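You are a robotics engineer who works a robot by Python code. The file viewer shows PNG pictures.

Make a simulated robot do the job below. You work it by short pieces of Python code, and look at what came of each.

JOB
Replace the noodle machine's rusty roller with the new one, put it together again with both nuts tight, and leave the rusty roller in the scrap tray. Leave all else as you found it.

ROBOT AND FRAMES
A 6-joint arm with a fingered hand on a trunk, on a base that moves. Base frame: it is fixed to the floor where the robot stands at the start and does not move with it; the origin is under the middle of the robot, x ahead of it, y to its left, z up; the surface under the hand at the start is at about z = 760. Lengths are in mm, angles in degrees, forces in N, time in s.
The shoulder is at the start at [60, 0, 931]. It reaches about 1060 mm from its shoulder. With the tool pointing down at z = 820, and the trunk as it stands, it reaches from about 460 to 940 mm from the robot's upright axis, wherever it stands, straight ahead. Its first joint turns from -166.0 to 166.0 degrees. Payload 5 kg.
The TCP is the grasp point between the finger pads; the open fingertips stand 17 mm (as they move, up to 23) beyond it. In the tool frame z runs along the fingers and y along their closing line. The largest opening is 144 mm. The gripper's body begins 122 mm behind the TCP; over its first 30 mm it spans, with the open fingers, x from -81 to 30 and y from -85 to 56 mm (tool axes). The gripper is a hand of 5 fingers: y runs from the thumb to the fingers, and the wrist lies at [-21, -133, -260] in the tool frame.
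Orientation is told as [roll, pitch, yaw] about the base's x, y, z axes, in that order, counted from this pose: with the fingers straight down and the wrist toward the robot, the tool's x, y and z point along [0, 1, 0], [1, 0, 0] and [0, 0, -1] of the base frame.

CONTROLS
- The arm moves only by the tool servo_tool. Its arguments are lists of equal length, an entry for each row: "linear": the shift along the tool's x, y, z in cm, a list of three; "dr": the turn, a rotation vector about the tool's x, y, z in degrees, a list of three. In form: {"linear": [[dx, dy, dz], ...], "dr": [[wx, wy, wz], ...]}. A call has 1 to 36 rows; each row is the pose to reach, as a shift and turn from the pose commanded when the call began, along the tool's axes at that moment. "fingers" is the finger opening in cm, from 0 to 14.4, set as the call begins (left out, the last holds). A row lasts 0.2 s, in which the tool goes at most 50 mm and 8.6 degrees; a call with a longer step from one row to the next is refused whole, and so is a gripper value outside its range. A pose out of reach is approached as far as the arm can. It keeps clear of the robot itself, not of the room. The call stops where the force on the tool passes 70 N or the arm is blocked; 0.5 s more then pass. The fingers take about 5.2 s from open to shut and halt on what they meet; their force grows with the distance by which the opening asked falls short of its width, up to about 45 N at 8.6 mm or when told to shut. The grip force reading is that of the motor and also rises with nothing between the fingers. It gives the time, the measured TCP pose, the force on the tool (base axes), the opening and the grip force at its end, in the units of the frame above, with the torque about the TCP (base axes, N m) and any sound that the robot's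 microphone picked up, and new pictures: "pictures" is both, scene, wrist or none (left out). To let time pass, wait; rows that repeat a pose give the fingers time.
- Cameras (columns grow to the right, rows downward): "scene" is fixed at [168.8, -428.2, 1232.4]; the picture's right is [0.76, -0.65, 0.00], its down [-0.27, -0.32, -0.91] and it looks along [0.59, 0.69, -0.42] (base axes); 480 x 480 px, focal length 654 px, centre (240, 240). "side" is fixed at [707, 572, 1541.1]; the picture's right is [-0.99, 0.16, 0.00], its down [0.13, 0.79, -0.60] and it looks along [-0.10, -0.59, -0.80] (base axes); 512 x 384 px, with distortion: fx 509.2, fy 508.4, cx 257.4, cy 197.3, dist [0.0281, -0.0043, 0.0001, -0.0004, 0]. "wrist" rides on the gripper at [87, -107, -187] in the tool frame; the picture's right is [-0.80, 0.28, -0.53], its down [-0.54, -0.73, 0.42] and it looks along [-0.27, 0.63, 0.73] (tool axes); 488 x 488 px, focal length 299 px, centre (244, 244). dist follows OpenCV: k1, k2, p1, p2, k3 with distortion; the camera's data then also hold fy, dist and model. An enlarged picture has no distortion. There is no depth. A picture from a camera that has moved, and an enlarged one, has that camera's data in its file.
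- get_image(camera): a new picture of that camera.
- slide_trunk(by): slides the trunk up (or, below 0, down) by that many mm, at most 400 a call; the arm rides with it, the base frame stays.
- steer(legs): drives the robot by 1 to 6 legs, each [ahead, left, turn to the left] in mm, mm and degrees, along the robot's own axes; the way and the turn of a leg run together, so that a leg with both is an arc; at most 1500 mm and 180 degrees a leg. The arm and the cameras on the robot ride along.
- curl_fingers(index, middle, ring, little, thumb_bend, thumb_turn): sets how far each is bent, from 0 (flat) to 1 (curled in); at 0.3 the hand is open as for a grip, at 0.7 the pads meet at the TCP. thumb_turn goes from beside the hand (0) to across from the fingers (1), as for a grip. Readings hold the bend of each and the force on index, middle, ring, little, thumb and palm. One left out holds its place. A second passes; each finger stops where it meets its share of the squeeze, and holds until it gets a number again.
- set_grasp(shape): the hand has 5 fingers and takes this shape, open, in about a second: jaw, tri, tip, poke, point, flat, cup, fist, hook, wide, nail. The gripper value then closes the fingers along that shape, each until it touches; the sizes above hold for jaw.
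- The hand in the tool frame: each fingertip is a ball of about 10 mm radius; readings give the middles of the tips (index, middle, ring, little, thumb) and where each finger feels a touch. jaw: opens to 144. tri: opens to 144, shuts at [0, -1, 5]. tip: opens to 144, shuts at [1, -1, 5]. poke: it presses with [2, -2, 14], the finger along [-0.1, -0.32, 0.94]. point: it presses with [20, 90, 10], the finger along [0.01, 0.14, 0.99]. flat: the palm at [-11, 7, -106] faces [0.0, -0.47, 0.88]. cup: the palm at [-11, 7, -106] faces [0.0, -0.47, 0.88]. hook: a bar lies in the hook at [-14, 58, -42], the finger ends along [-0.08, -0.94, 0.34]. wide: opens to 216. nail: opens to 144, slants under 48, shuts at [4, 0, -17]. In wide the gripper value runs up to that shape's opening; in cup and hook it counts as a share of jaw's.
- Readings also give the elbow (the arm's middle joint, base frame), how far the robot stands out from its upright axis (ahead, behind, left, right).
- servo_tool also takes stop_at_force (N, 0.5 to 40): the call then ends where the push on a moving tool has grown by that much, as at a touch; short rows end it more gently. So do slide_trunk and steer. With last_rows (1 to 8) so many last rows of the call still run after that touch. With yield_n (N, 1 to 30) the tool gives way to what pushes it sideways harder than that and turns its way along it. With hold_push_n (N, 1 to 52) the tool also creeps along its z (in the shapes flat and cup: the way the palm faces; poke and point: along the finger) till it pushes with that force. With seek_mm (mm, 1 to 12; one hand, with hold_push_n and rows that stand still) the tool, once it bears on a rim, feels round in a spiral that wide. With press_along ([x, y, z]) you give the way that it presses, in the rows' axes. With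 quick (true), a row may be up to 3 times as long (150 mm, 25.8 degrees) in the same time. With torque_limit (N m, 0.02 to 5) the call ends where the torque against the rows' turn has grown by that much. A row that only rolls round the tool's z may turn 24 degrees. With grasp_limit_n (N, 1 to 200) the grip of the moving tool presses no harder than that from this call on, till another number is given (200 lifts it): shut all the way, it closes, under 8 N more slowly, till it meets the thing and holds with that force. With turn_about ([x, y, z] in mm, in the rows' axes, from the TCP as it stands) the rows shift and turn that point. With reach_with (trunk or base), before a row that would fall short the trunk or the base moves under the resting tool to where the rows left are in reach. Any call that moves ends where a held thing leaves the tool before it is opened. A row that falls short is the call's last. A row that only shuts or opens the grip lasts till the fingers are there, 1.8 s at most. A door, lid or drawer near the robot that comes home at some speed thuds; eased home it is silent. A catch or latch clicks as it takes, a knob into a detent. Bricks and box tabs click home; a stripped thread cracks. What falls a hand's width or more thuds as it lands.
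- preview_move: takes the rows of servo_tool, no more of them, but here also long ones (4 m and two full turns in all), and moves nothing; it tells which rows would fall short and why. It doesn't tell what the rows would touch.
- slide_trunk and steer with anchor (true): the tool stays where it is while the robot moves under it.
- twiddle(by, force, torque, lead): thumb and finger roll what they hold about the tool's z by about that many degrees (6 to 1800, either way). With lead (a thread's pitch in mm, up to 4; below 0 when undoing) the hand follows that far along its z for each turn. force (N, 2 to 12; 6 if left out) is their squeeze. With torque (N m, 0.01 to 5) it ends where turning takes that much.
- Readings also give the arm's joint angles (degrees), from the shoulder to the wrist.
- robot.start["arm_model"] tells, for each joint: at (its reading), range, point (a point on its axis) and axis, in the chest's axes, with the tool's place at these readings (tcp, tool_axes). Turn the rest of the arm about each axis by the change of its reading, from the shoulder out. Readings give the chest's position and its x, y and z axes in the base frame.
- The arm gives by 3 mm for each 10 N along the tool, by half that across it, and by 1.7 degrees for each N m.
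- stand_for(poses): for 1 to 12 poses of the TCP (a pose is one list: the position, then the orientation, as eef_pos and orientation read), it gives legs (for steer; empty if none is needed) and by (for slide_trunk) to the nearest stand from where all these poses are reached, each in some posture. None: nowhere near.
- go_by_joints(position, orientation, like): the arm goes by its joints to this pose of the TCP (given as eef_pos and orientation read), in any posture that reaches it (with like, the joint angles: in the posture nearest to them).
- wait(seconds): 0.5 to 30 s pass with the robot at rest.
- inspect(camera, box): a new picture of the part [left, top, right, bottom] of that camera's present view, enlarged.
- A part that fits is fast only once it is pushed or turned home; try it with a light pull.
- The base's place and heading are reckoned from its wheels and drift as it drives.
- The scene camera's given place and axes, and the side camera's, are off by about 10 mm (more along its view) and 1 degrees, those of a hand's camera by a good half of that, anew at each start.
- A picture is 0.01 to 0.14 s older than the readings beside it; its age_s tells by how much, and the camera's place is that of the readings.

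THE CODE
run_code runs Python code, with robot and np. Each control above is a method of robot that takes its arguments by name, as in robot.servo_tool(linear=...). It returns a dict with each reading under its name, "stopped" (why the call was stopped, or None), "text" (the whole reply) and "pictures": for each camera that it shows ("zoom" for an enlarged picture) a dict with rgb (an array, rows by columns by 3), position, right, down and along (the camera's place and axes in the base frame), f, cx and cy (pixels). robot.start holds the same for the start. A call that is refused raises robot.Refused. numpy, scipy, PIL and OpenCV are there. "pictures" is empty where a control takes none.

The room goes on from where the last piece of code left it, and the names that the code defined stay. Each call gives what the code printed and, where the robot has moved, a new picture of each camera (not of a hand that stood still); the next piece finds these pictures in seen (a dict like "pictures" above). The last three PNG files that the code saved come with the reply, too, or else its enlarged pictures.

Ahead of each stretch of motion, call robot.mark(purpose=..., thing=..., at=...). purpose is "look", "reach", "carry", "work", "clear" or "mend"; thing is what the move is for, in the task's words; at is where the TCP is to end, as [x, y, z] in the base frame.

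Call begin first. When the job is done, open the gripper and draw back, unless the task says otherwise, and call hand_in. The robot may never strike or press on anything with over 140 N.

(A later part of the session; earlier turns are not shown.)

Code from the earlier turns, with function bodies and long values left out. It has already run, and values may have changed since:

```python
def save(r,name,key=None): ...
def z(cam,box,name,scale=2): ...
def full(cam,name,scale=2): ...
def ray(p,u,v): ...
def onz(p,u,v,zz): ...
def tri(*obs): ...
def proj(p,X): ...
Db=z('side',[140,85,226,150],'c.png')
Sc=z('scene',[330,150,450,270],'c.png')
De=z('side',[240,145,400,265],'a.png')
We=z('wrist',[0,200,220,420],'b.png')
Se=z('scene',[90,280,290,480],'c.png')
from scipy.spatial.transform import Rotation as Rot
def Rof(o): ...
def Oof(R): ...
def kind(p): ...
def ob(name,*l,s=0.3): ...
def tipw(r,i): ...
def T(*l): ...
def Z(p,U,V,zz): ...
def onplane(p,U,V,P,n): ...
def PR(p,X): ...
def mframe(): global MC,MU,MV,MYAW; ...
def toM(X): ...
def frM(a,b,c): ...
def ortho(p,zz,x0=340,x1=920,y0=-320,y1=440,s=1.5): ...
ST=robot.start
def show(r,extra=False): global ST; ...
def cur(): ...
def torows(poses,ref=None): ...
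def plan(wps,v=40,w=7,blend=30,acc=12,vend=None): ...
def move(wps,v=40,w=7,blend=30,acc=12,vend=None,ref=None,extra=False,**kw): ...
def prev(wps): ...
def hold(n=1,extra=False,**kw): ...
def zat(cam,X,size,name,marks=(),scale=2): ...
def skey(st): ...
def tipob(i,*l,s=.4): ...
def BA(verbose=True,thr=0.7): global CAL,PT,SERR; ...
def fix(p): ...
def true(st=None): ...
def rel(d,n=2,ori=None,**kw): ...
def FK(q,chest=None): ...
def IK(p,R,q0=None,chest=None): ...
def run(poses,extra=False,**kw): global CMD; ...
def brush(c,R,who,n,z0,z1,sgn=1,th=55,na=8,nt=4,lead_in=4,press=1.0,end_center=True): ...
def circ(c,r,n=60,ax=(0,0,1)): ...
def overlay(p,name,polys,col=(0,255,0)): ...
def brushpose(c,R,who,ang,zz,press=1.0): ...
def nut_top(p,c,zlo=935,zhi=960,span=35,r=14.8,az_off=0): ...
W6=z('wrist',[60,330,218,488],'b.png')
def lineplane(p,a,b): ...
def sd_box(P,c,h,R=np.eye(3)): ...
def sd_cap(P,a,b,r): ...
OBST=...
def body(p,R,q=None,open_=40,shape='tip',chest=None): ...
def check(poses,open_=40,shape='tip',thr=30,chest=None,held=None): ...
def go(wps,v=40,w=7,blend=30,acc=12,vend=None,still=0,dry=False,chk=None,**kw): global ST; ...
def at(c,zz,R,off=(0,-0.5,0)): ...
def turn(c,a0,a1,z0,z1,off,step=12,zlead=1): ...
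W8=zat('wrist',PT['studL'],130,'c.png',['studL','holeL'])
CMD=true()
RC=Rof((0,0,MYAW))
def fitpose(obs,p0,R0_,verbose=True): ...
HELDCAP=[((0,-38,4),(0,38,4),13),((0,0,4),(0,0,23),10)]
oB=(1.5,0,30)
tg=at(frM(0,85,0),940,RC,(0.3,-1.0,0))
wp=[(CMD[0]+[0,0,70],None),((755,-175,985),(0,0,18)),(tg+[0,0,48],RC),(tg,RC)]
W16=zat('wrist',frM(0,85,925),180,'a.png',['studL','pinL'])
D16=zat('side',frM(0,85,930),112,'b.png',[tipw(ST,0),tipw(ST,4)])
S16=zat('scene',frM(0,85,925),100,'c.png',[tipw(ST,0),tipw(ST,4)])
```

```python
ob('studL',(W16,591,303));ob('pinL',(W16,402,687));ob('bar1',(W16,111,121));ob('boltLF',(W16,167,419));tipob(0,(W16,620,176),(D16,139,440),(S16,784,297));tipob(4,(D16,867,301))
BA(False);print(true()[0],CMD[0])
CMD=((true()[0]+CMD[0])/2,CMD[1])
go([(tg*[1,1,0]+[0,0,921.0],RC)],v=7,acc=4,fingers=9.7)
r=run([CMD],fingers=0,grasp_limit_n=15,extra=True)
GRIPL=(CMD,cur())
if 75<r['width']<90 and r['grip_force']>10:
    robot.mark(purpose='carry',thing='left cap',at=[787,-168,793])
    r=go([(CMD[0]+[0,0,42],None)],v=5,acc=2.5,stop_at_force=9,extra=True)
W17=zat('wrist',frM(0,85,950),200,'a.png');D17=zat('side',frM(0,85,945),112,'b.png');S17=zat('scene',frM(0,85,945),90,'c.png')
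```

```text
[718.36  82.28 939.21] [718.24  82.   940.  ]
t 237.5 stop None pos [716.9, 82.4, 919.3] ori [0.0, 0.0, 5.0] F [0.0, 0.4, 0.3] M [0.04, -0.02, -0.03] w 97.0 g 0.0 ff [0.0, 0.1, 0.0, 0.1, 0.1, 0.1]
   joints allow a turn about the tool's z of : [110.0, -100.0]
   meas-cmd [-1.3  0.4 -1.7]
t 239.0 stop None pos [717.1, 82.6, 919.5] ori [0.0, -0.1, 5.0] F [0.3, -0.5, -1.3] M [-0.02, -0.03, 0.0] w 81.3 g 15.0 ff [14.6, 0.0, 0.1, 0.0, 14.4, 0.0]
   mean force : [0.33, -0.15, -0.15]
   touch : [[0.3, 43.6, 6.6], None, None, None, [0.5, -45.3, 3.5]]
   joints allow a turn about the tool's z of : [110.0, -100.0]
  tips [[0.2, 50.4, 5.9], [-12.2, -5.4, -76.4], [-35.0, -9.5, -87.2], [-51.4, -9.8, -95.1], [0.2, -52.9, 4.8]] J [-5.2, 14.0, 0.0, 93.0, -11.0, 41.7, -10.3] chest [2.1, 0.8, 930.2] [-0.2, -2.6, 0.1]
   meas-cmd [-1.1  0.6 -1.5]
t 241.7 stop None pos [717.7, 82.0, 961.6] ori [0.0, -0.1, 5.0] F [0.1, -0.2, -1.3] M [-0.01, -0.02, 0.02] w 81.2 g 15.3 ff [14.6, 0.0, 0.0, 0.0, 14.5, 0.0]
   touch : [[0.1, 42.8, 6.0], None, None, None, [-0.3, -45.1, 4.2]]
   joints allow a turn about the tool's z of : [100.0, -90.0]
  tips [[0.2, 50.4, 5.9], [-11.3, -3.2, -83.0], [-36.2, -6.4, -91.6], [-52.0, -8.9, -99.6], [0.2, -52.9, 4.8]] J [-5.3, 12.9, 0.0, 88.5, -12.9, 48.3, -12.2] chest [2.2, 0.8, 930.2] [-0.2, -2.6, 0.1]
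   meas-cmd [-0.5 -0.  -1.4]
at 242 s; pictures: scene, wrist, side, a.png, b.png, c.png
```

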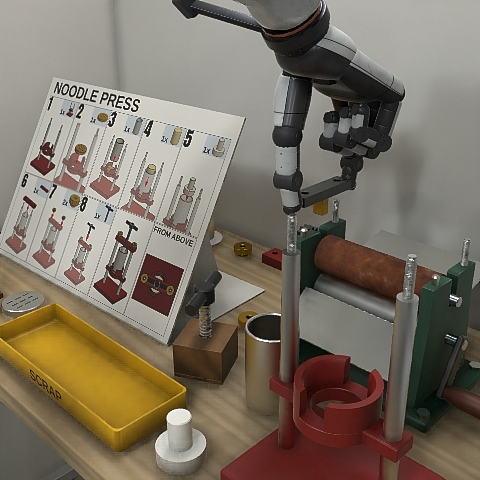

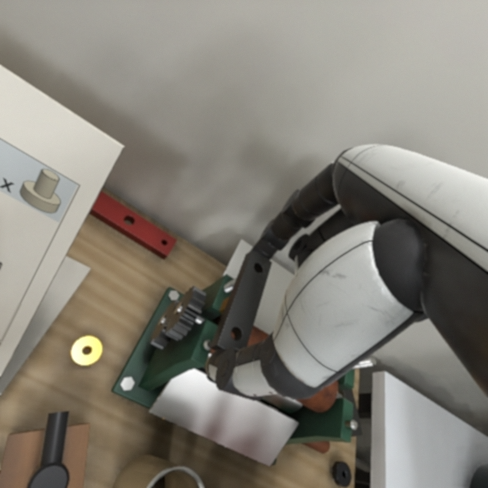

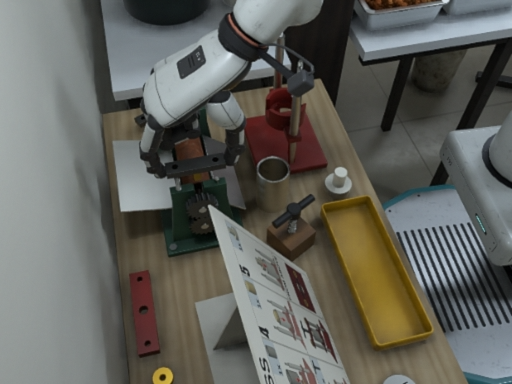

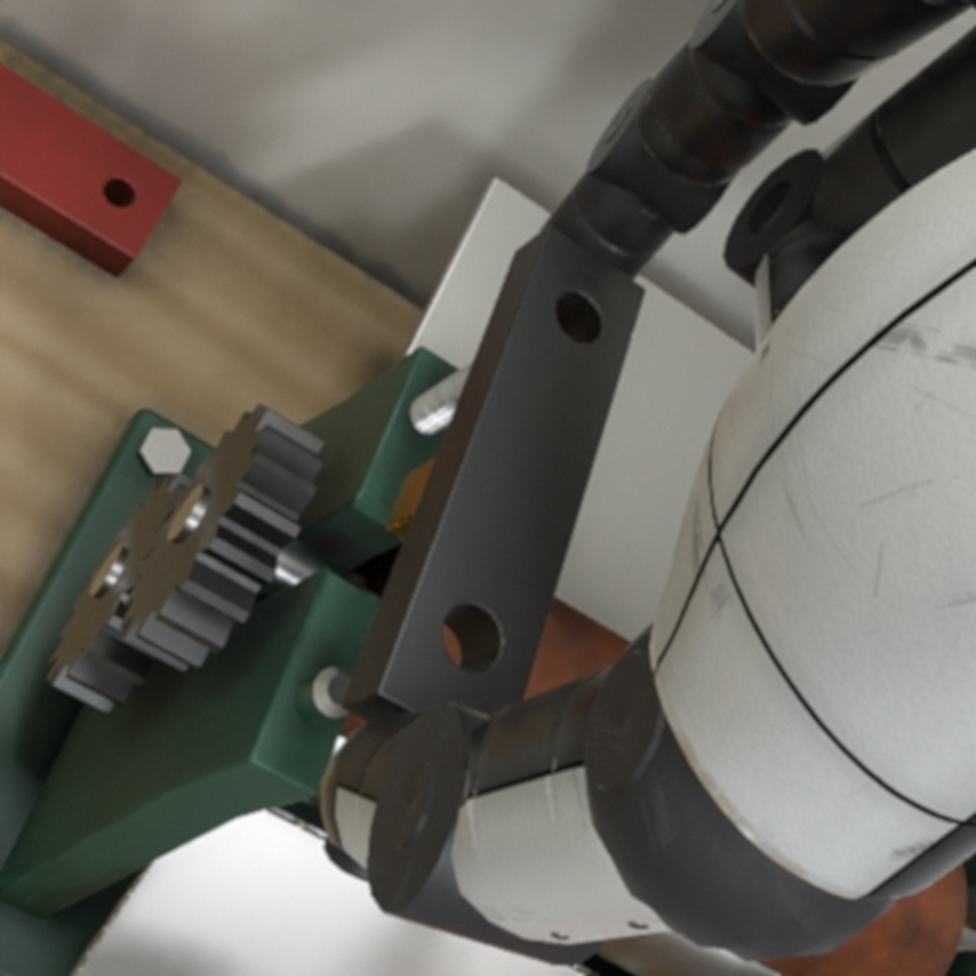

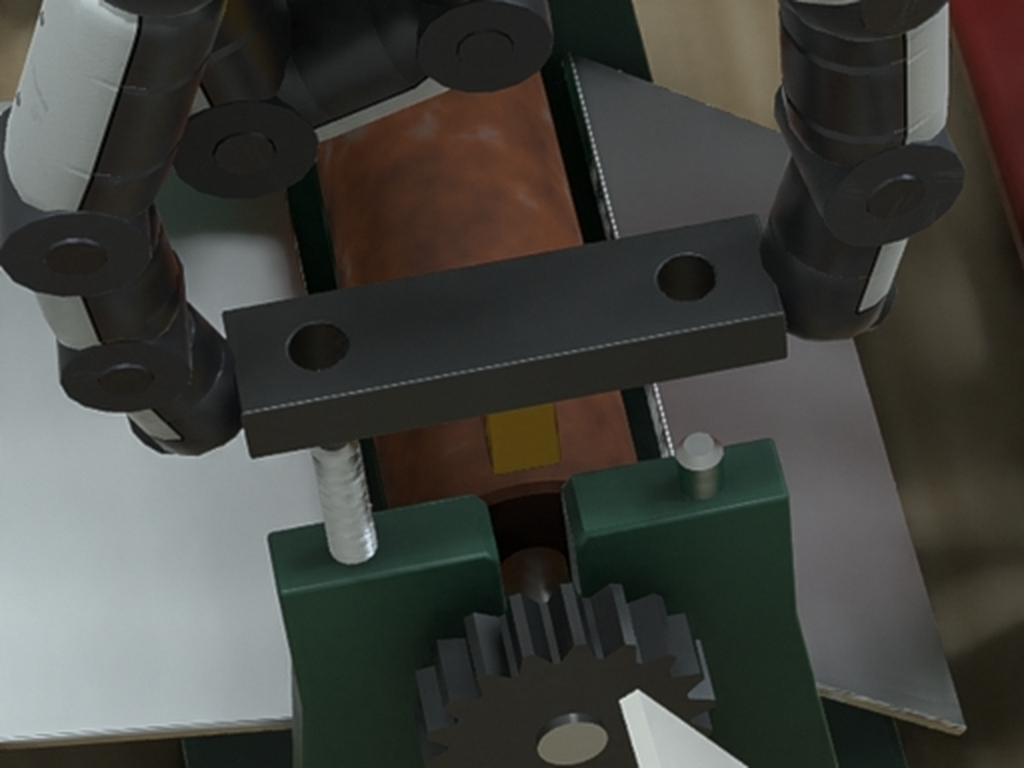

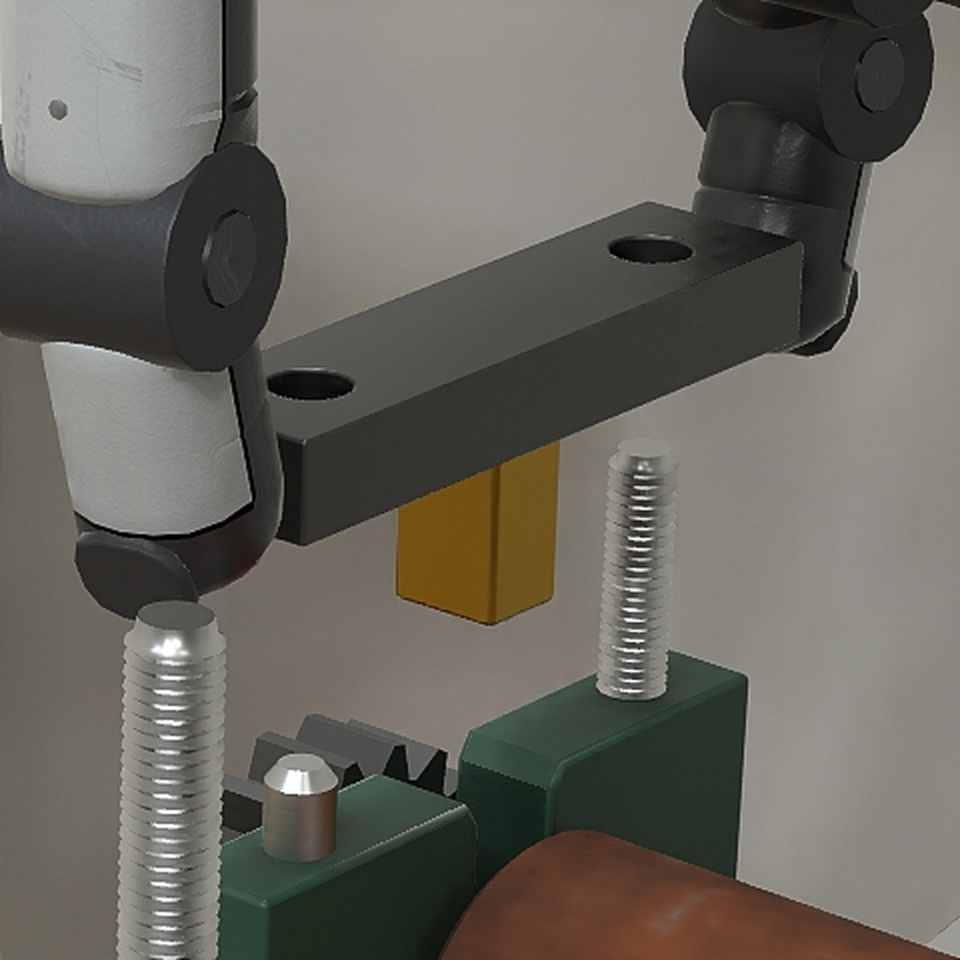

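```python
ob('pinL',(S17,301,761))
OBST['capRpark']=lambda P:sd_box(P,np.array([788,-212,780]),np.array([44,11,14]),Rot.from_euler('z',30,degrees=True).as_matrix())
oA=(1,0,30)
wp=[((718,70,1000),RC),((745,-130,1000),(0,0,18)),((786,-172,950),oA),((787,-168,800),oA)]
go(wp,dry=True,blend=[25,50,40],v=32,acc=8,vend=5,chk=dict(open_=85,held=HELDCAP))
go(wp,blend=[25,50,40],v=32,acc=8,vend=5)
r=go([((787,-168,788),oA)],v=1.6,stop_at_force=2.5,extra=True)
D18=zat('side',cur()[0]-[0,0,12],86,'b.png');W18=zat('wrist',cur()[0]-[0,0,12],200,'c.png')
```

```text
20 rows ikerr 0.0 minJ3 53 q [ 22.  44.  65.  21.  62. -87.] {'cheekL': (12, 'held', 0), 'studL': (10, 'held', 0), 'wall': (25, 'knuckles', 19), 'capRpark': (15, 'held', 19), 'crank': (16, 'thumb', 19)}
t 246.1 stop None pos [787.1, -168.1, 799.2] ori [0.6, -0.1, 29.7] F [-0.2, 0.0, -1.9] M [-0.04, 0.02, -0.01] w 81.2 g 15.2 ff [14.6, 0.0, 0.0, 0.0, 14.5, 0.1]
   touch : [[-0.3, 42.9, 6.3], None, None, None, [0.1, -44.7, 4.0]]
   joints allow a turn about the tool's z of : [40.0, -30.0]
   meas-cmd [ 0.1 -0.1 -0.8]
t 248.2 stop stopped in row 8: the force on the tool changed by as much as was asked; the commanded pose now lies on the row's line, as far along as the tool got pos [786.8, -168.6, 792.0] ori [0.8, 0.0, 30.1] F [0.3, -0.4, -1.1] M [0.01, -0.03, 0.03] w 81.1 g 14.7 ff [14.5, 0.0, 0.0, 0.1, 14.7, 0.2]
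   touch : [[0.3, 43.2, 5.9], None, None, None, [0.2, -44.1, 4.1]]
   joints allow a turn about the tool's z of : [40.0, -30.0]
   stopped in row 8 : the force on the tool changed by as much as was asked; the commanded pose now lies on the row's line, as far along as the tool got
  tips [[0.2, 50.4, 5.9], [-11.3, -3.2, -83.0], [-36.2, -6.4, -91.6], [-52.0, -8.9, -99.6], [0.2, -52.9, 4.8]] J [22.4, 44.2, 0.0, 65.8, 21.2, 61.3, -87.8] chest [2.4, -0.7, 928.8] [-0.2, -2.6, 0.1]
at 248 s; pictures: scene, wrist, side, b.png, c.png
```

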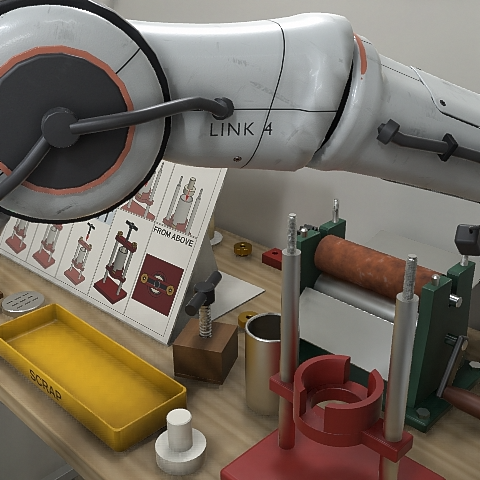

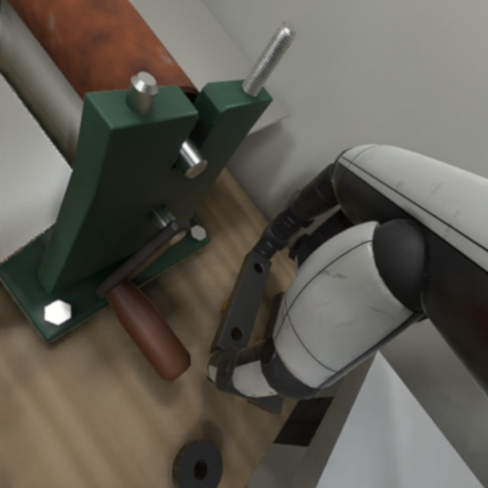

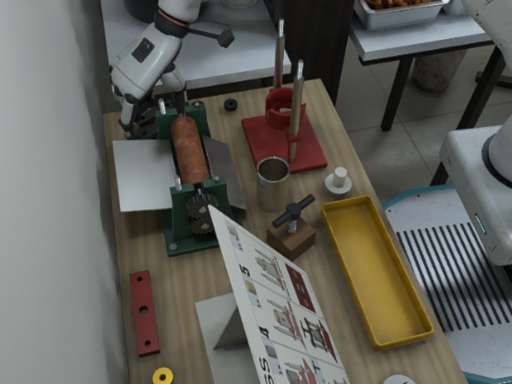

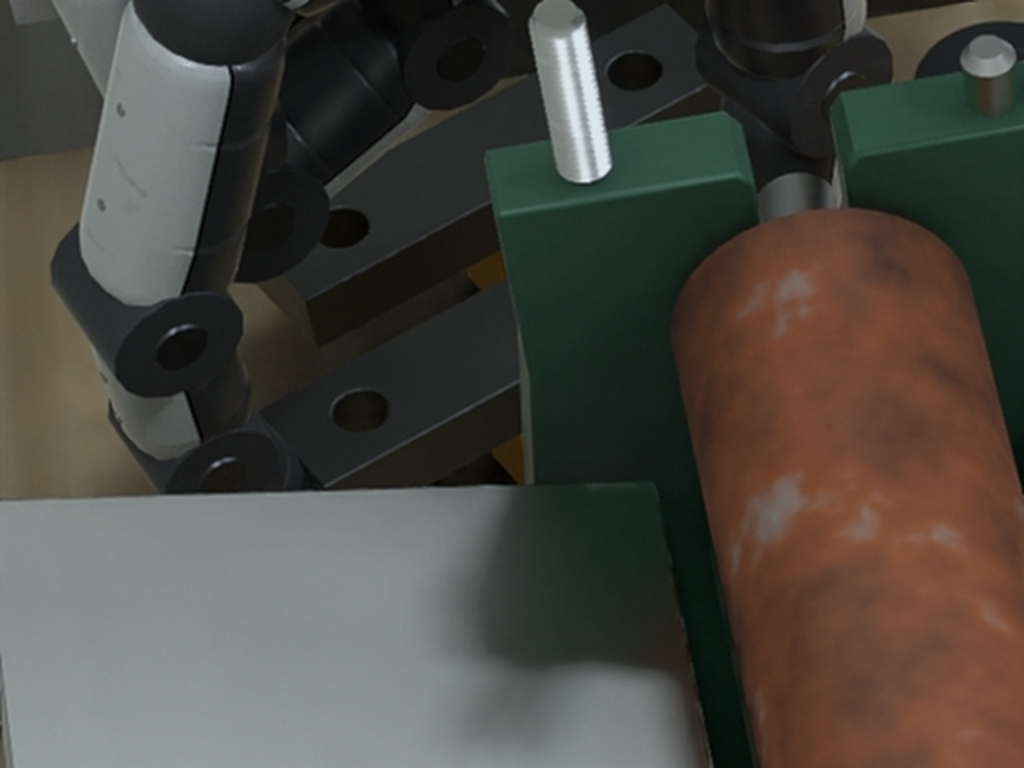

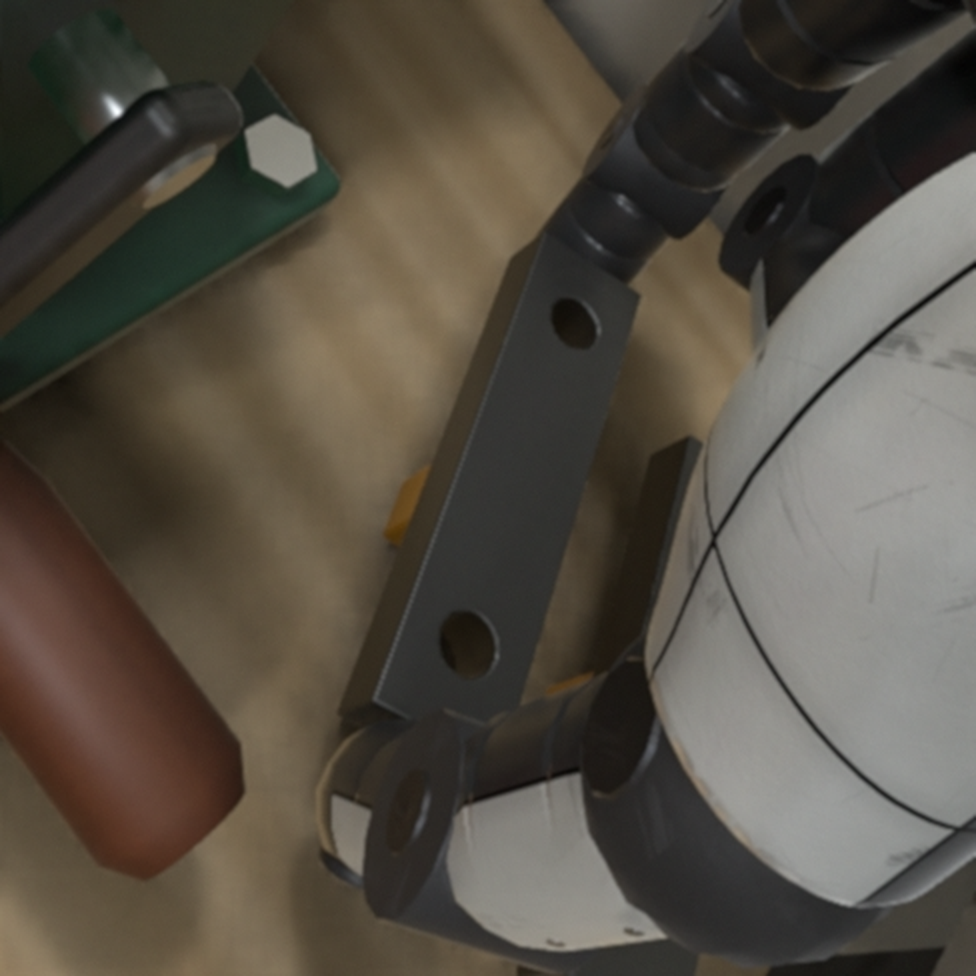

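```python
robot.mark(purpose='clear',thing='left cap',at=[787,-168,860])
run([CMD],fingers=9.8)
W19=zat('wrist',cur()[0]-[0,0,12],200,'a.png');PARKCL=cur()
print('feed inner corner',toM(onplane(Db,345,641,frM(0,-76,0),MV)),'chute top corner',toM(T((Db,738,590),(W6,386,397))[0]),'feed far',toM(T((W8,258,2),(Sc,400,645))[0]))
tg=frM(0,12,985)
robot.mark(purpose='reach',thing='rusty roller',at=frM(0,12,884).tolist())
wp=[(CMD[0]+[0,-2,150],None),((765,-140,992),(0,0,22)),(tg,RC)]
go(wp,dry=True,blend=[35,40],v=36,acc=8,vend=8,chk=dict(open_=100))
go(wp,blend=[35,40],v=36,acc=8,vend=8)
show(robot.set_grasp(shape='tri'),True)
```

```text
t 249.7 stop None pos [787.9, -167.8, 790.8] ori [0.8, 0.0, 30.1] F [0.0, 0.0, 0.0] M [0.03, -0.03, 0.0] w 99.0 g 0.0 ff [0.0, 0.1, 0.0, 0.1, 0.0, 0.1]
   mean force : [-0.08, -0.15, -0.1]
   joints allow a turn about the tool's z of : [40.0, -30.0]
   meas-cmd [ 1.1  0.8 -1.2]
feed inner corner [ 28.8  -76.   851.67] chute top corner [-32.38 -77.56 846.1 ] feed far [124.19  78.   870.5 ]
15 rows ikerr 0.0 minJ3 53 q [  2.  13.  85.  -8.  53. -24.] {'wall': (20, 'index', 4), 'crank': (15, 'thumb', 0), 'capRpark': (15, 'thumb', 0)}
t 253.1 stop None pos [722.0, 9.9, 985.7] ori [0.0, -0.2, 5.0] F [-0.2, 0.4, -0.2] M [-0.03, -0.01, 0.0] w 98.7 g 0.0 ff [0.0, 0.1, 0.1, 0.1, 0.1, 0.0]
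   joints allow a turn about the tool's z of : [110.0, -80.0]
   meas-cmd [-1.4  0.3  0.7]
t 254.0 stop None pos [722.1, 9.7, 985.5] ori [0.1, -0.2, 5.0] F [-0.1, 0.8, 0.3] M [0.0, -0.01, -0.03] w 136.7 g 0.2 ff [0.1, 0.1, 0.0, 0.1, 0.1, 0.0]
  tips [[12.4, 80.1, 5.5], [-12.6, 77.8, 5.5], [-35.4, -9.8, -78.7], [-52.1, -11.6, -89.0], [0.4, -83.1, 2.6]] J [2.6, 13.3, 0.0, 84.9, -7.2, 52.5, -24.6] chest [2.1, -0.0, 929.1] [-0.2, -2.5, 0.1]
at 254 s; pictures: scene, wrist, side, a.png
```

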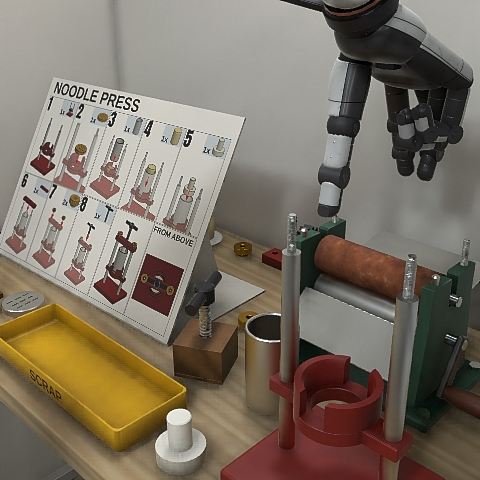

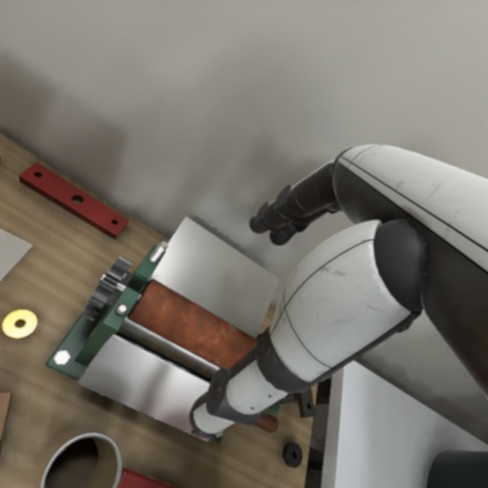

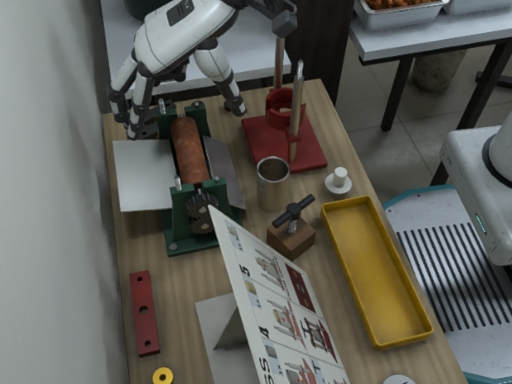

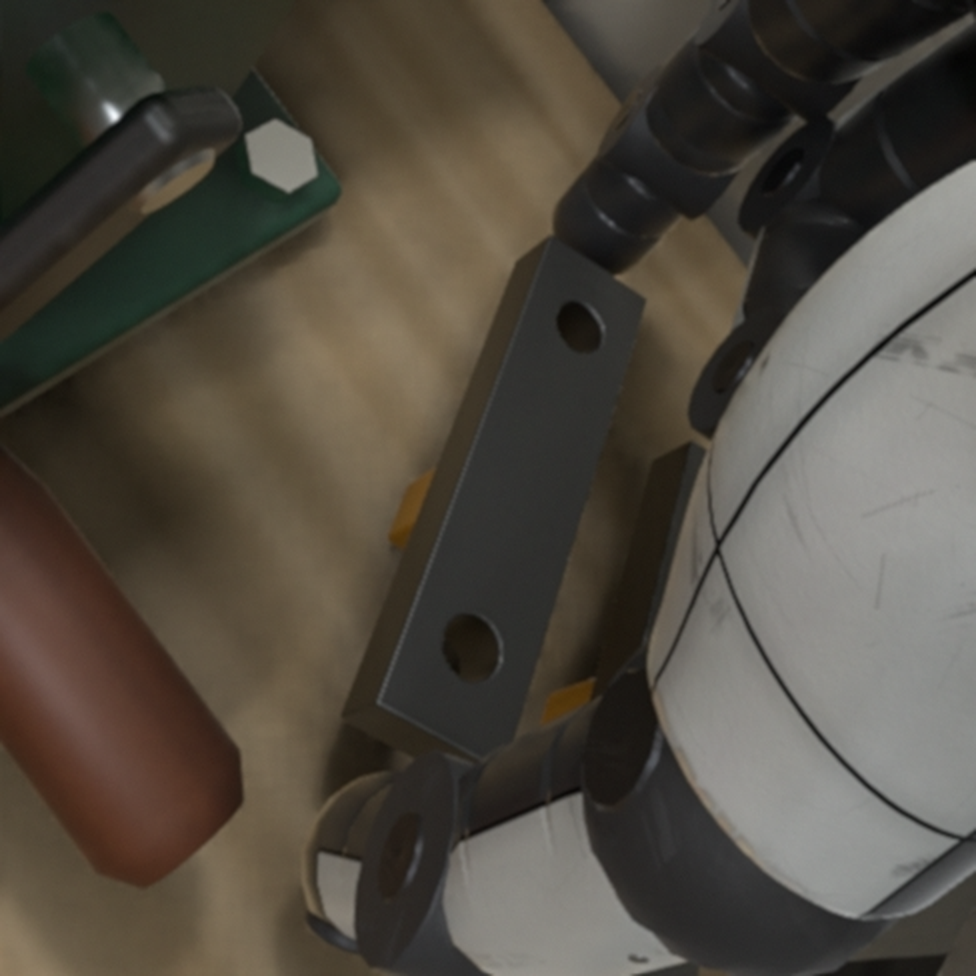

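```python
tg=at(frM(0,12,0),883.5,RC,(0,-1.3,0))
go([(tg,RC)],dry=True,v=8,acc=5,vend=3,chk=dict(open_=60))
go([(tg,RC)],v=8,acc=5,vend=3,fingers=5.8,extra=True)
r=run([CMD],fingers=0,grasp_limit_n=40,extra=True)
W20=zat('wrist',frM(0,30,885),250,'a.png');D20=zat('side',frM(0,30,885),130,'b.png')
```

```text
15 rows ikerr 0.0 minJ3 85 q [  2.  16.  95.  -1.  37. -23.] {'feed': (-4, 'index', 14), 'studR': (18, 'curl', 14), 'cheekR': (20, 'curl', 14)}
t 259.5 stop None pos [724.3, 9.3, 884.5] ori [0.1, -0.2, 5.0] F [0.2, 0.3, -0.3] M [-0.01, 0.01, 0.0] w 57.3 g 0.0 ff [0.0, 0.1, 0.0, 0.0, 0.1, 0.0]
   joints allow a turn about the tool's z of : [120.0, -100.0]
  tips [[12.3, 38.3, 6.1], [-12.1, 38.3, 5.8], [-34.2, -9.9, -77.4], [-51.0, -11.9, -88.2], [-0.7, -39.5, 3.5]] J [2.7, 16.3, 0.0, 95.3, -0.5, 36.9, -23.2] chest [2.1, -0.0, 929.1] [-0.2, -2.6, 0.1]
   meas-cmd [-0.4 -0.4  1. ]
t 261.0 stop None pos [724.6, 10.5, 883.9] ori [0.1, -0.1, 5.1] F [-1.3, -0.1, 0.4] M [-0.05, 0.0, 0.0] w 35.6 g 39.7 ff [19.0, 18.1, 0.1, 0.1, 39.2, 0.1]
   mean force : [0.04, 0.22, -0.17]
   touch : [[12.0, 21.0, 4.0], [-12.1, 21.0, 4.3], None, None, [-1.0, -22.9, 3.1]]
   joints allow a turn about the tool's z of : [120.0, -100.0]
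  tips [[11.7, 28.6, 6.0], [-11.4, 27.7, 5.2], [-35.5, -10.4, -84.6], [-51.2, -9.6, -94.1], [-0.3, -31.4, 4.6]] J [2.7, 16.2, 0.0, 95.4, -0.5, 36.8, -23.2] chest [2.0, -0.0, 929.1] [-0.3, -2.6, 0.1]
   meas-cmd [-0.1  0.8  0.4]
at 261 s; pictures: scene, wrist, side, a.png, b.png
```

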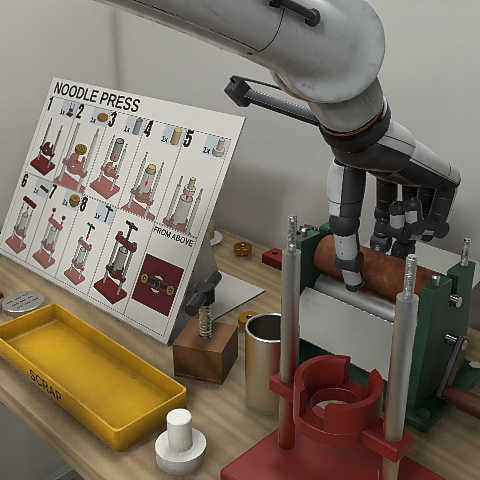

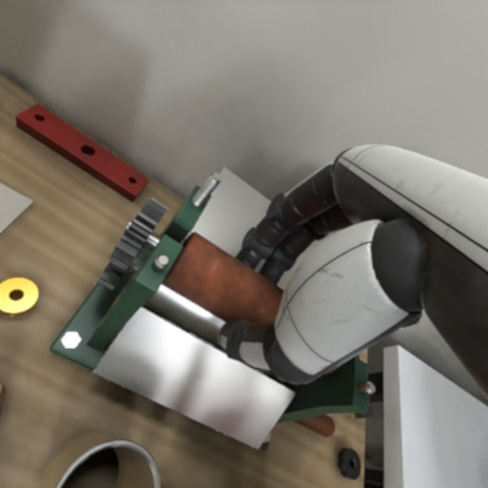

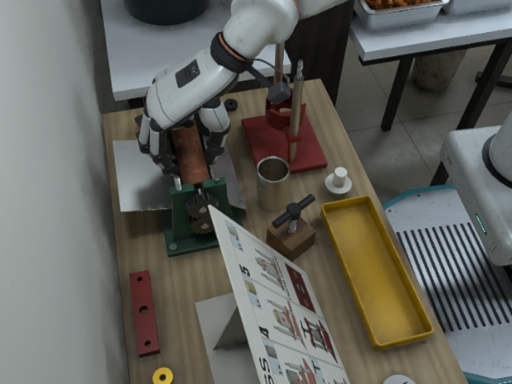

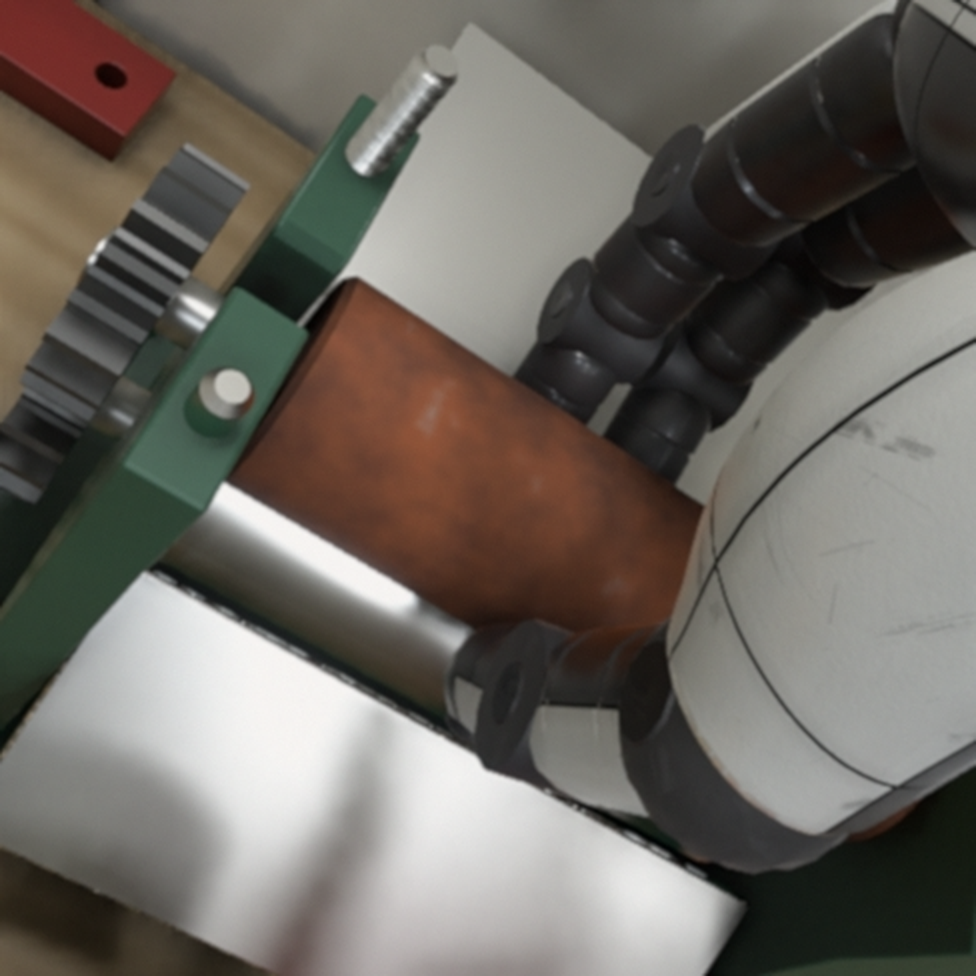

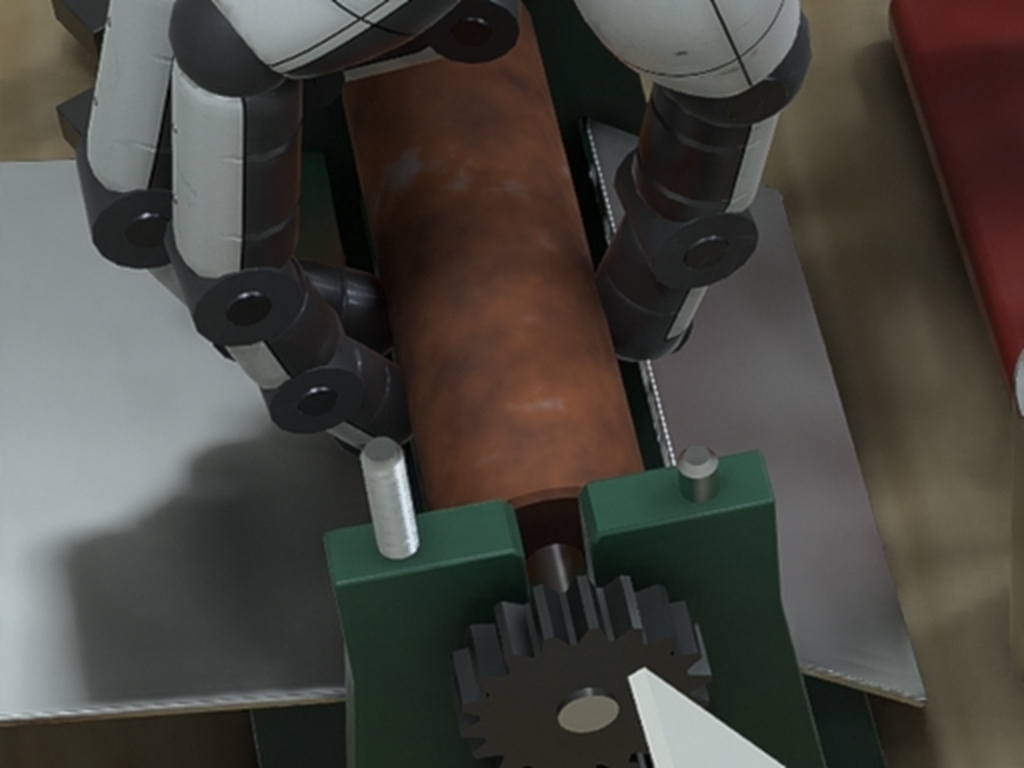

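```python
GRIPROLL=(CMD,cur())
robot.mark(purpose='carry',thing='rusty roller',at=[445,205,795])
r=go([(CMD[0]+[0,0,62],None)],v=5,acc=2.5,stop_at_force=35,still=2,extra=True)
W21=zat('wrist',frM(0,30,945),270,'a.png');D21=zat('side',frM(0,30,920),170,'b.png');S21=z('scene',[280,160,480,360],'c.png')
```

```text
t 264.6 stop None pos [723.1, 10.9, 945.4] ori [0.1, -0.2, 5.0] F [0.5, 0.9, -9.4] M [0.01, 0.0, -0.04] w 34.2 g 40.4 ff [20.4, 18.1, 0.0, 0.0, 38.3, 0.0]
   mean force : [-0.22, -0.02, -8.37]
   touch : [[12.4, 20.8, 3.9], [-12.4, 21.8, 4.5], None, None, [-0.1, -22.9, 3.7]]
   joints allow a turn about the tool's z of : [110.0, -90.0]
  tips [[11.7, 28.6, 6.0], [-11.4, 27.7, 5.2], [-35.3, -6.6, -93.5], [-52.2, -8.3, -100.3], [-0.3, -31.4, 4.6]] J [2.6, 14.0, 0.0, 89.5, -4.7, 46.3, -23.8] chest [2.5, -0.0, 929.0] [-0.2, -2.6, 0.1]
   meas-cmd [-1.6  1.2 -0.1]
at 265 s; pictures: scene, wrist, side, a.png, b.png, c.png
```

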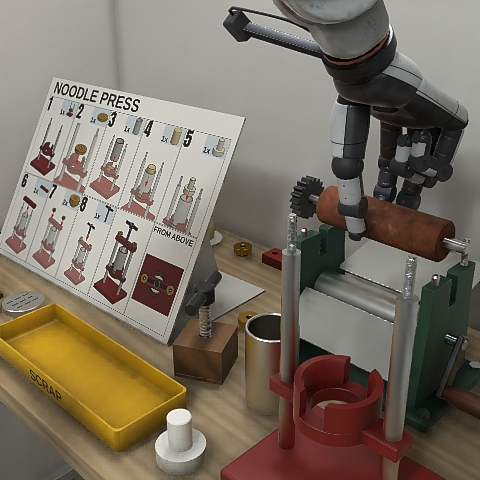

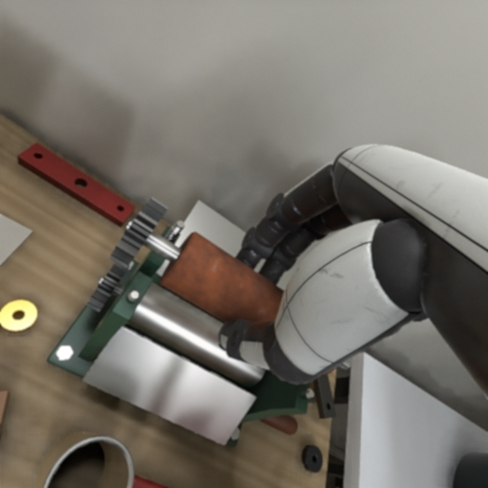

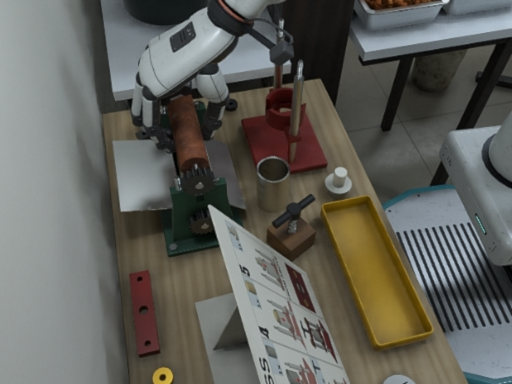

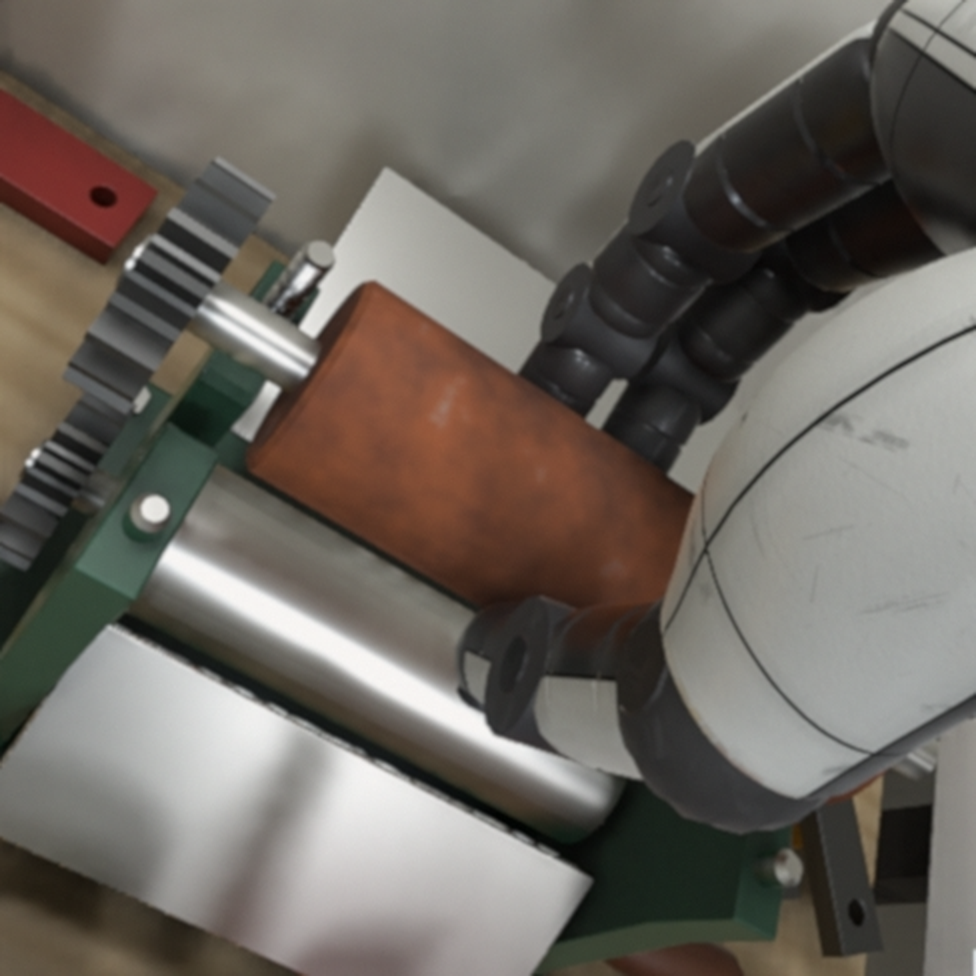

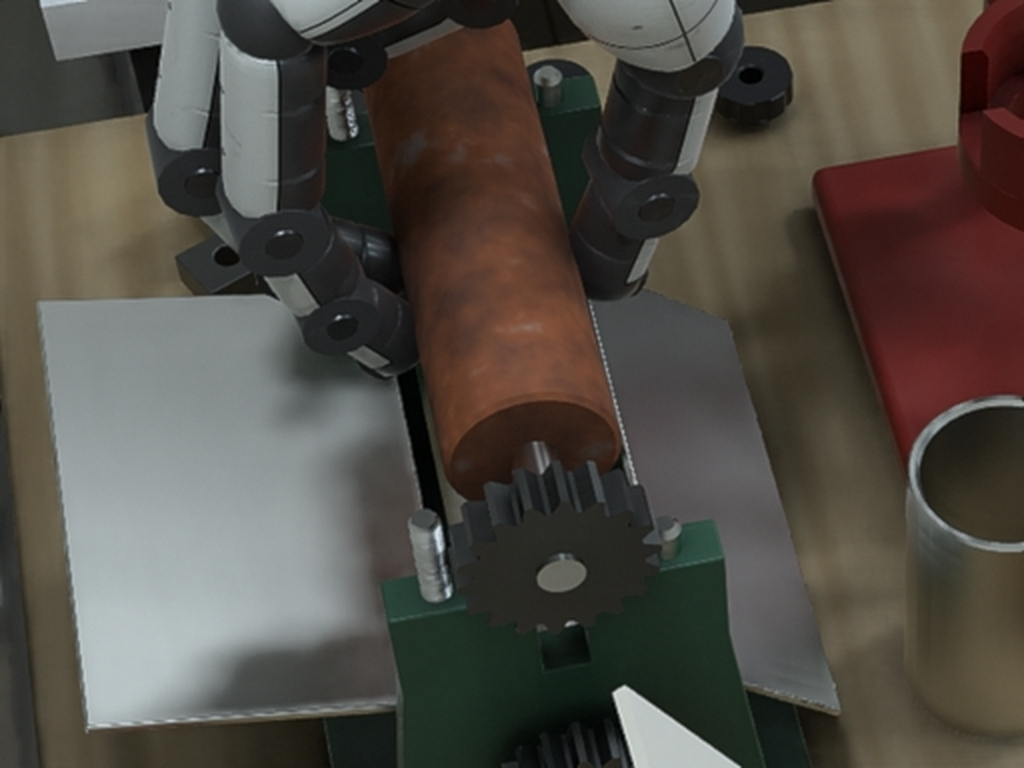

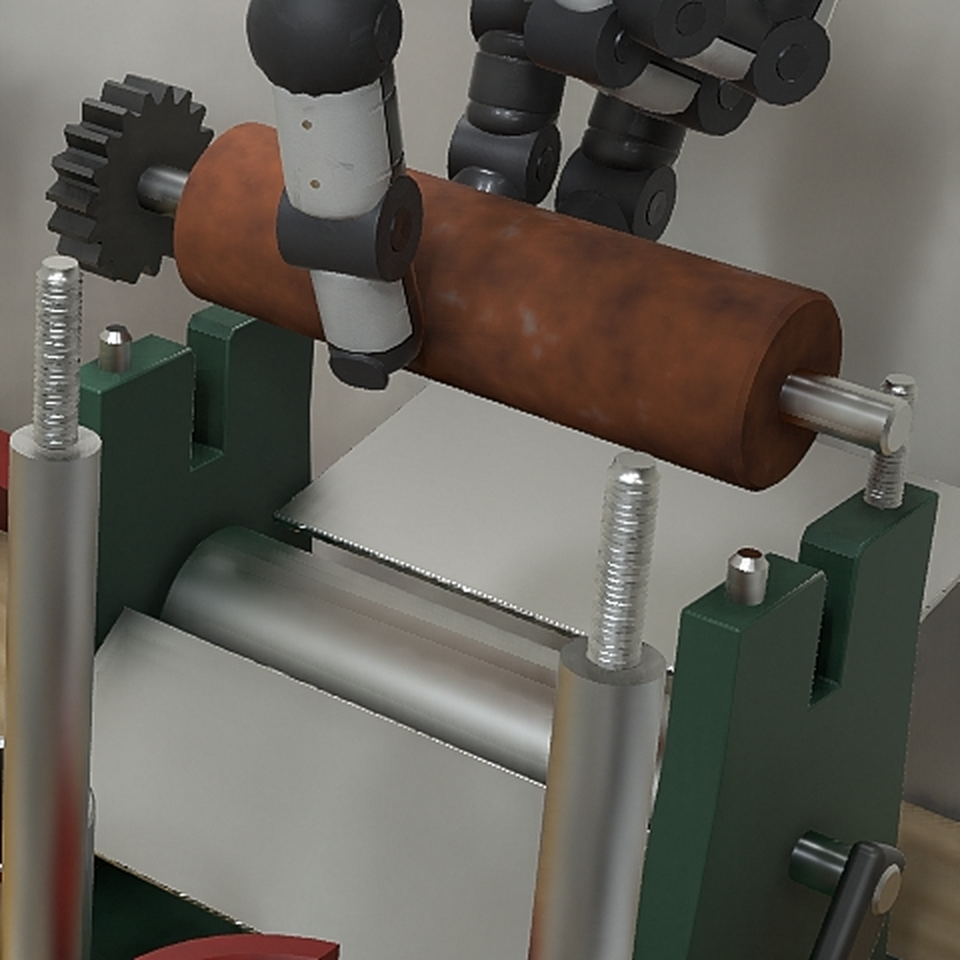

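```python
Dt=z('side',[296,190,456,310],'a.png');Dt2=z('side',[316,250,476,370],'b.png');St=z('scene',[0,270,200,470],'c.png')
print('in hand',[Rof(ST['orientation']).T@(X-cur()[0]) for X in (onplane(D21,561,575,frM(0,113.5,0),MV),onplane(S21,897,427,frM(0,-99.8,0),MV))])
print(T((De,531,383),(We,185,530),(Se,455,522)),T((De,826,328),(Se,126,719)))
```

```text
in hand [array([100.14,   0.22,   1.64]), array([-113.16,   -2.1 ,    0.78])]
(array([501.1,  68.5, 791.8]), [0.5, 0.9, 0.6]) (array([412.5,  61. , 790.6]), [0.1, 0.1])
at 265 s; pictures: a.png, b.png, c.png
```

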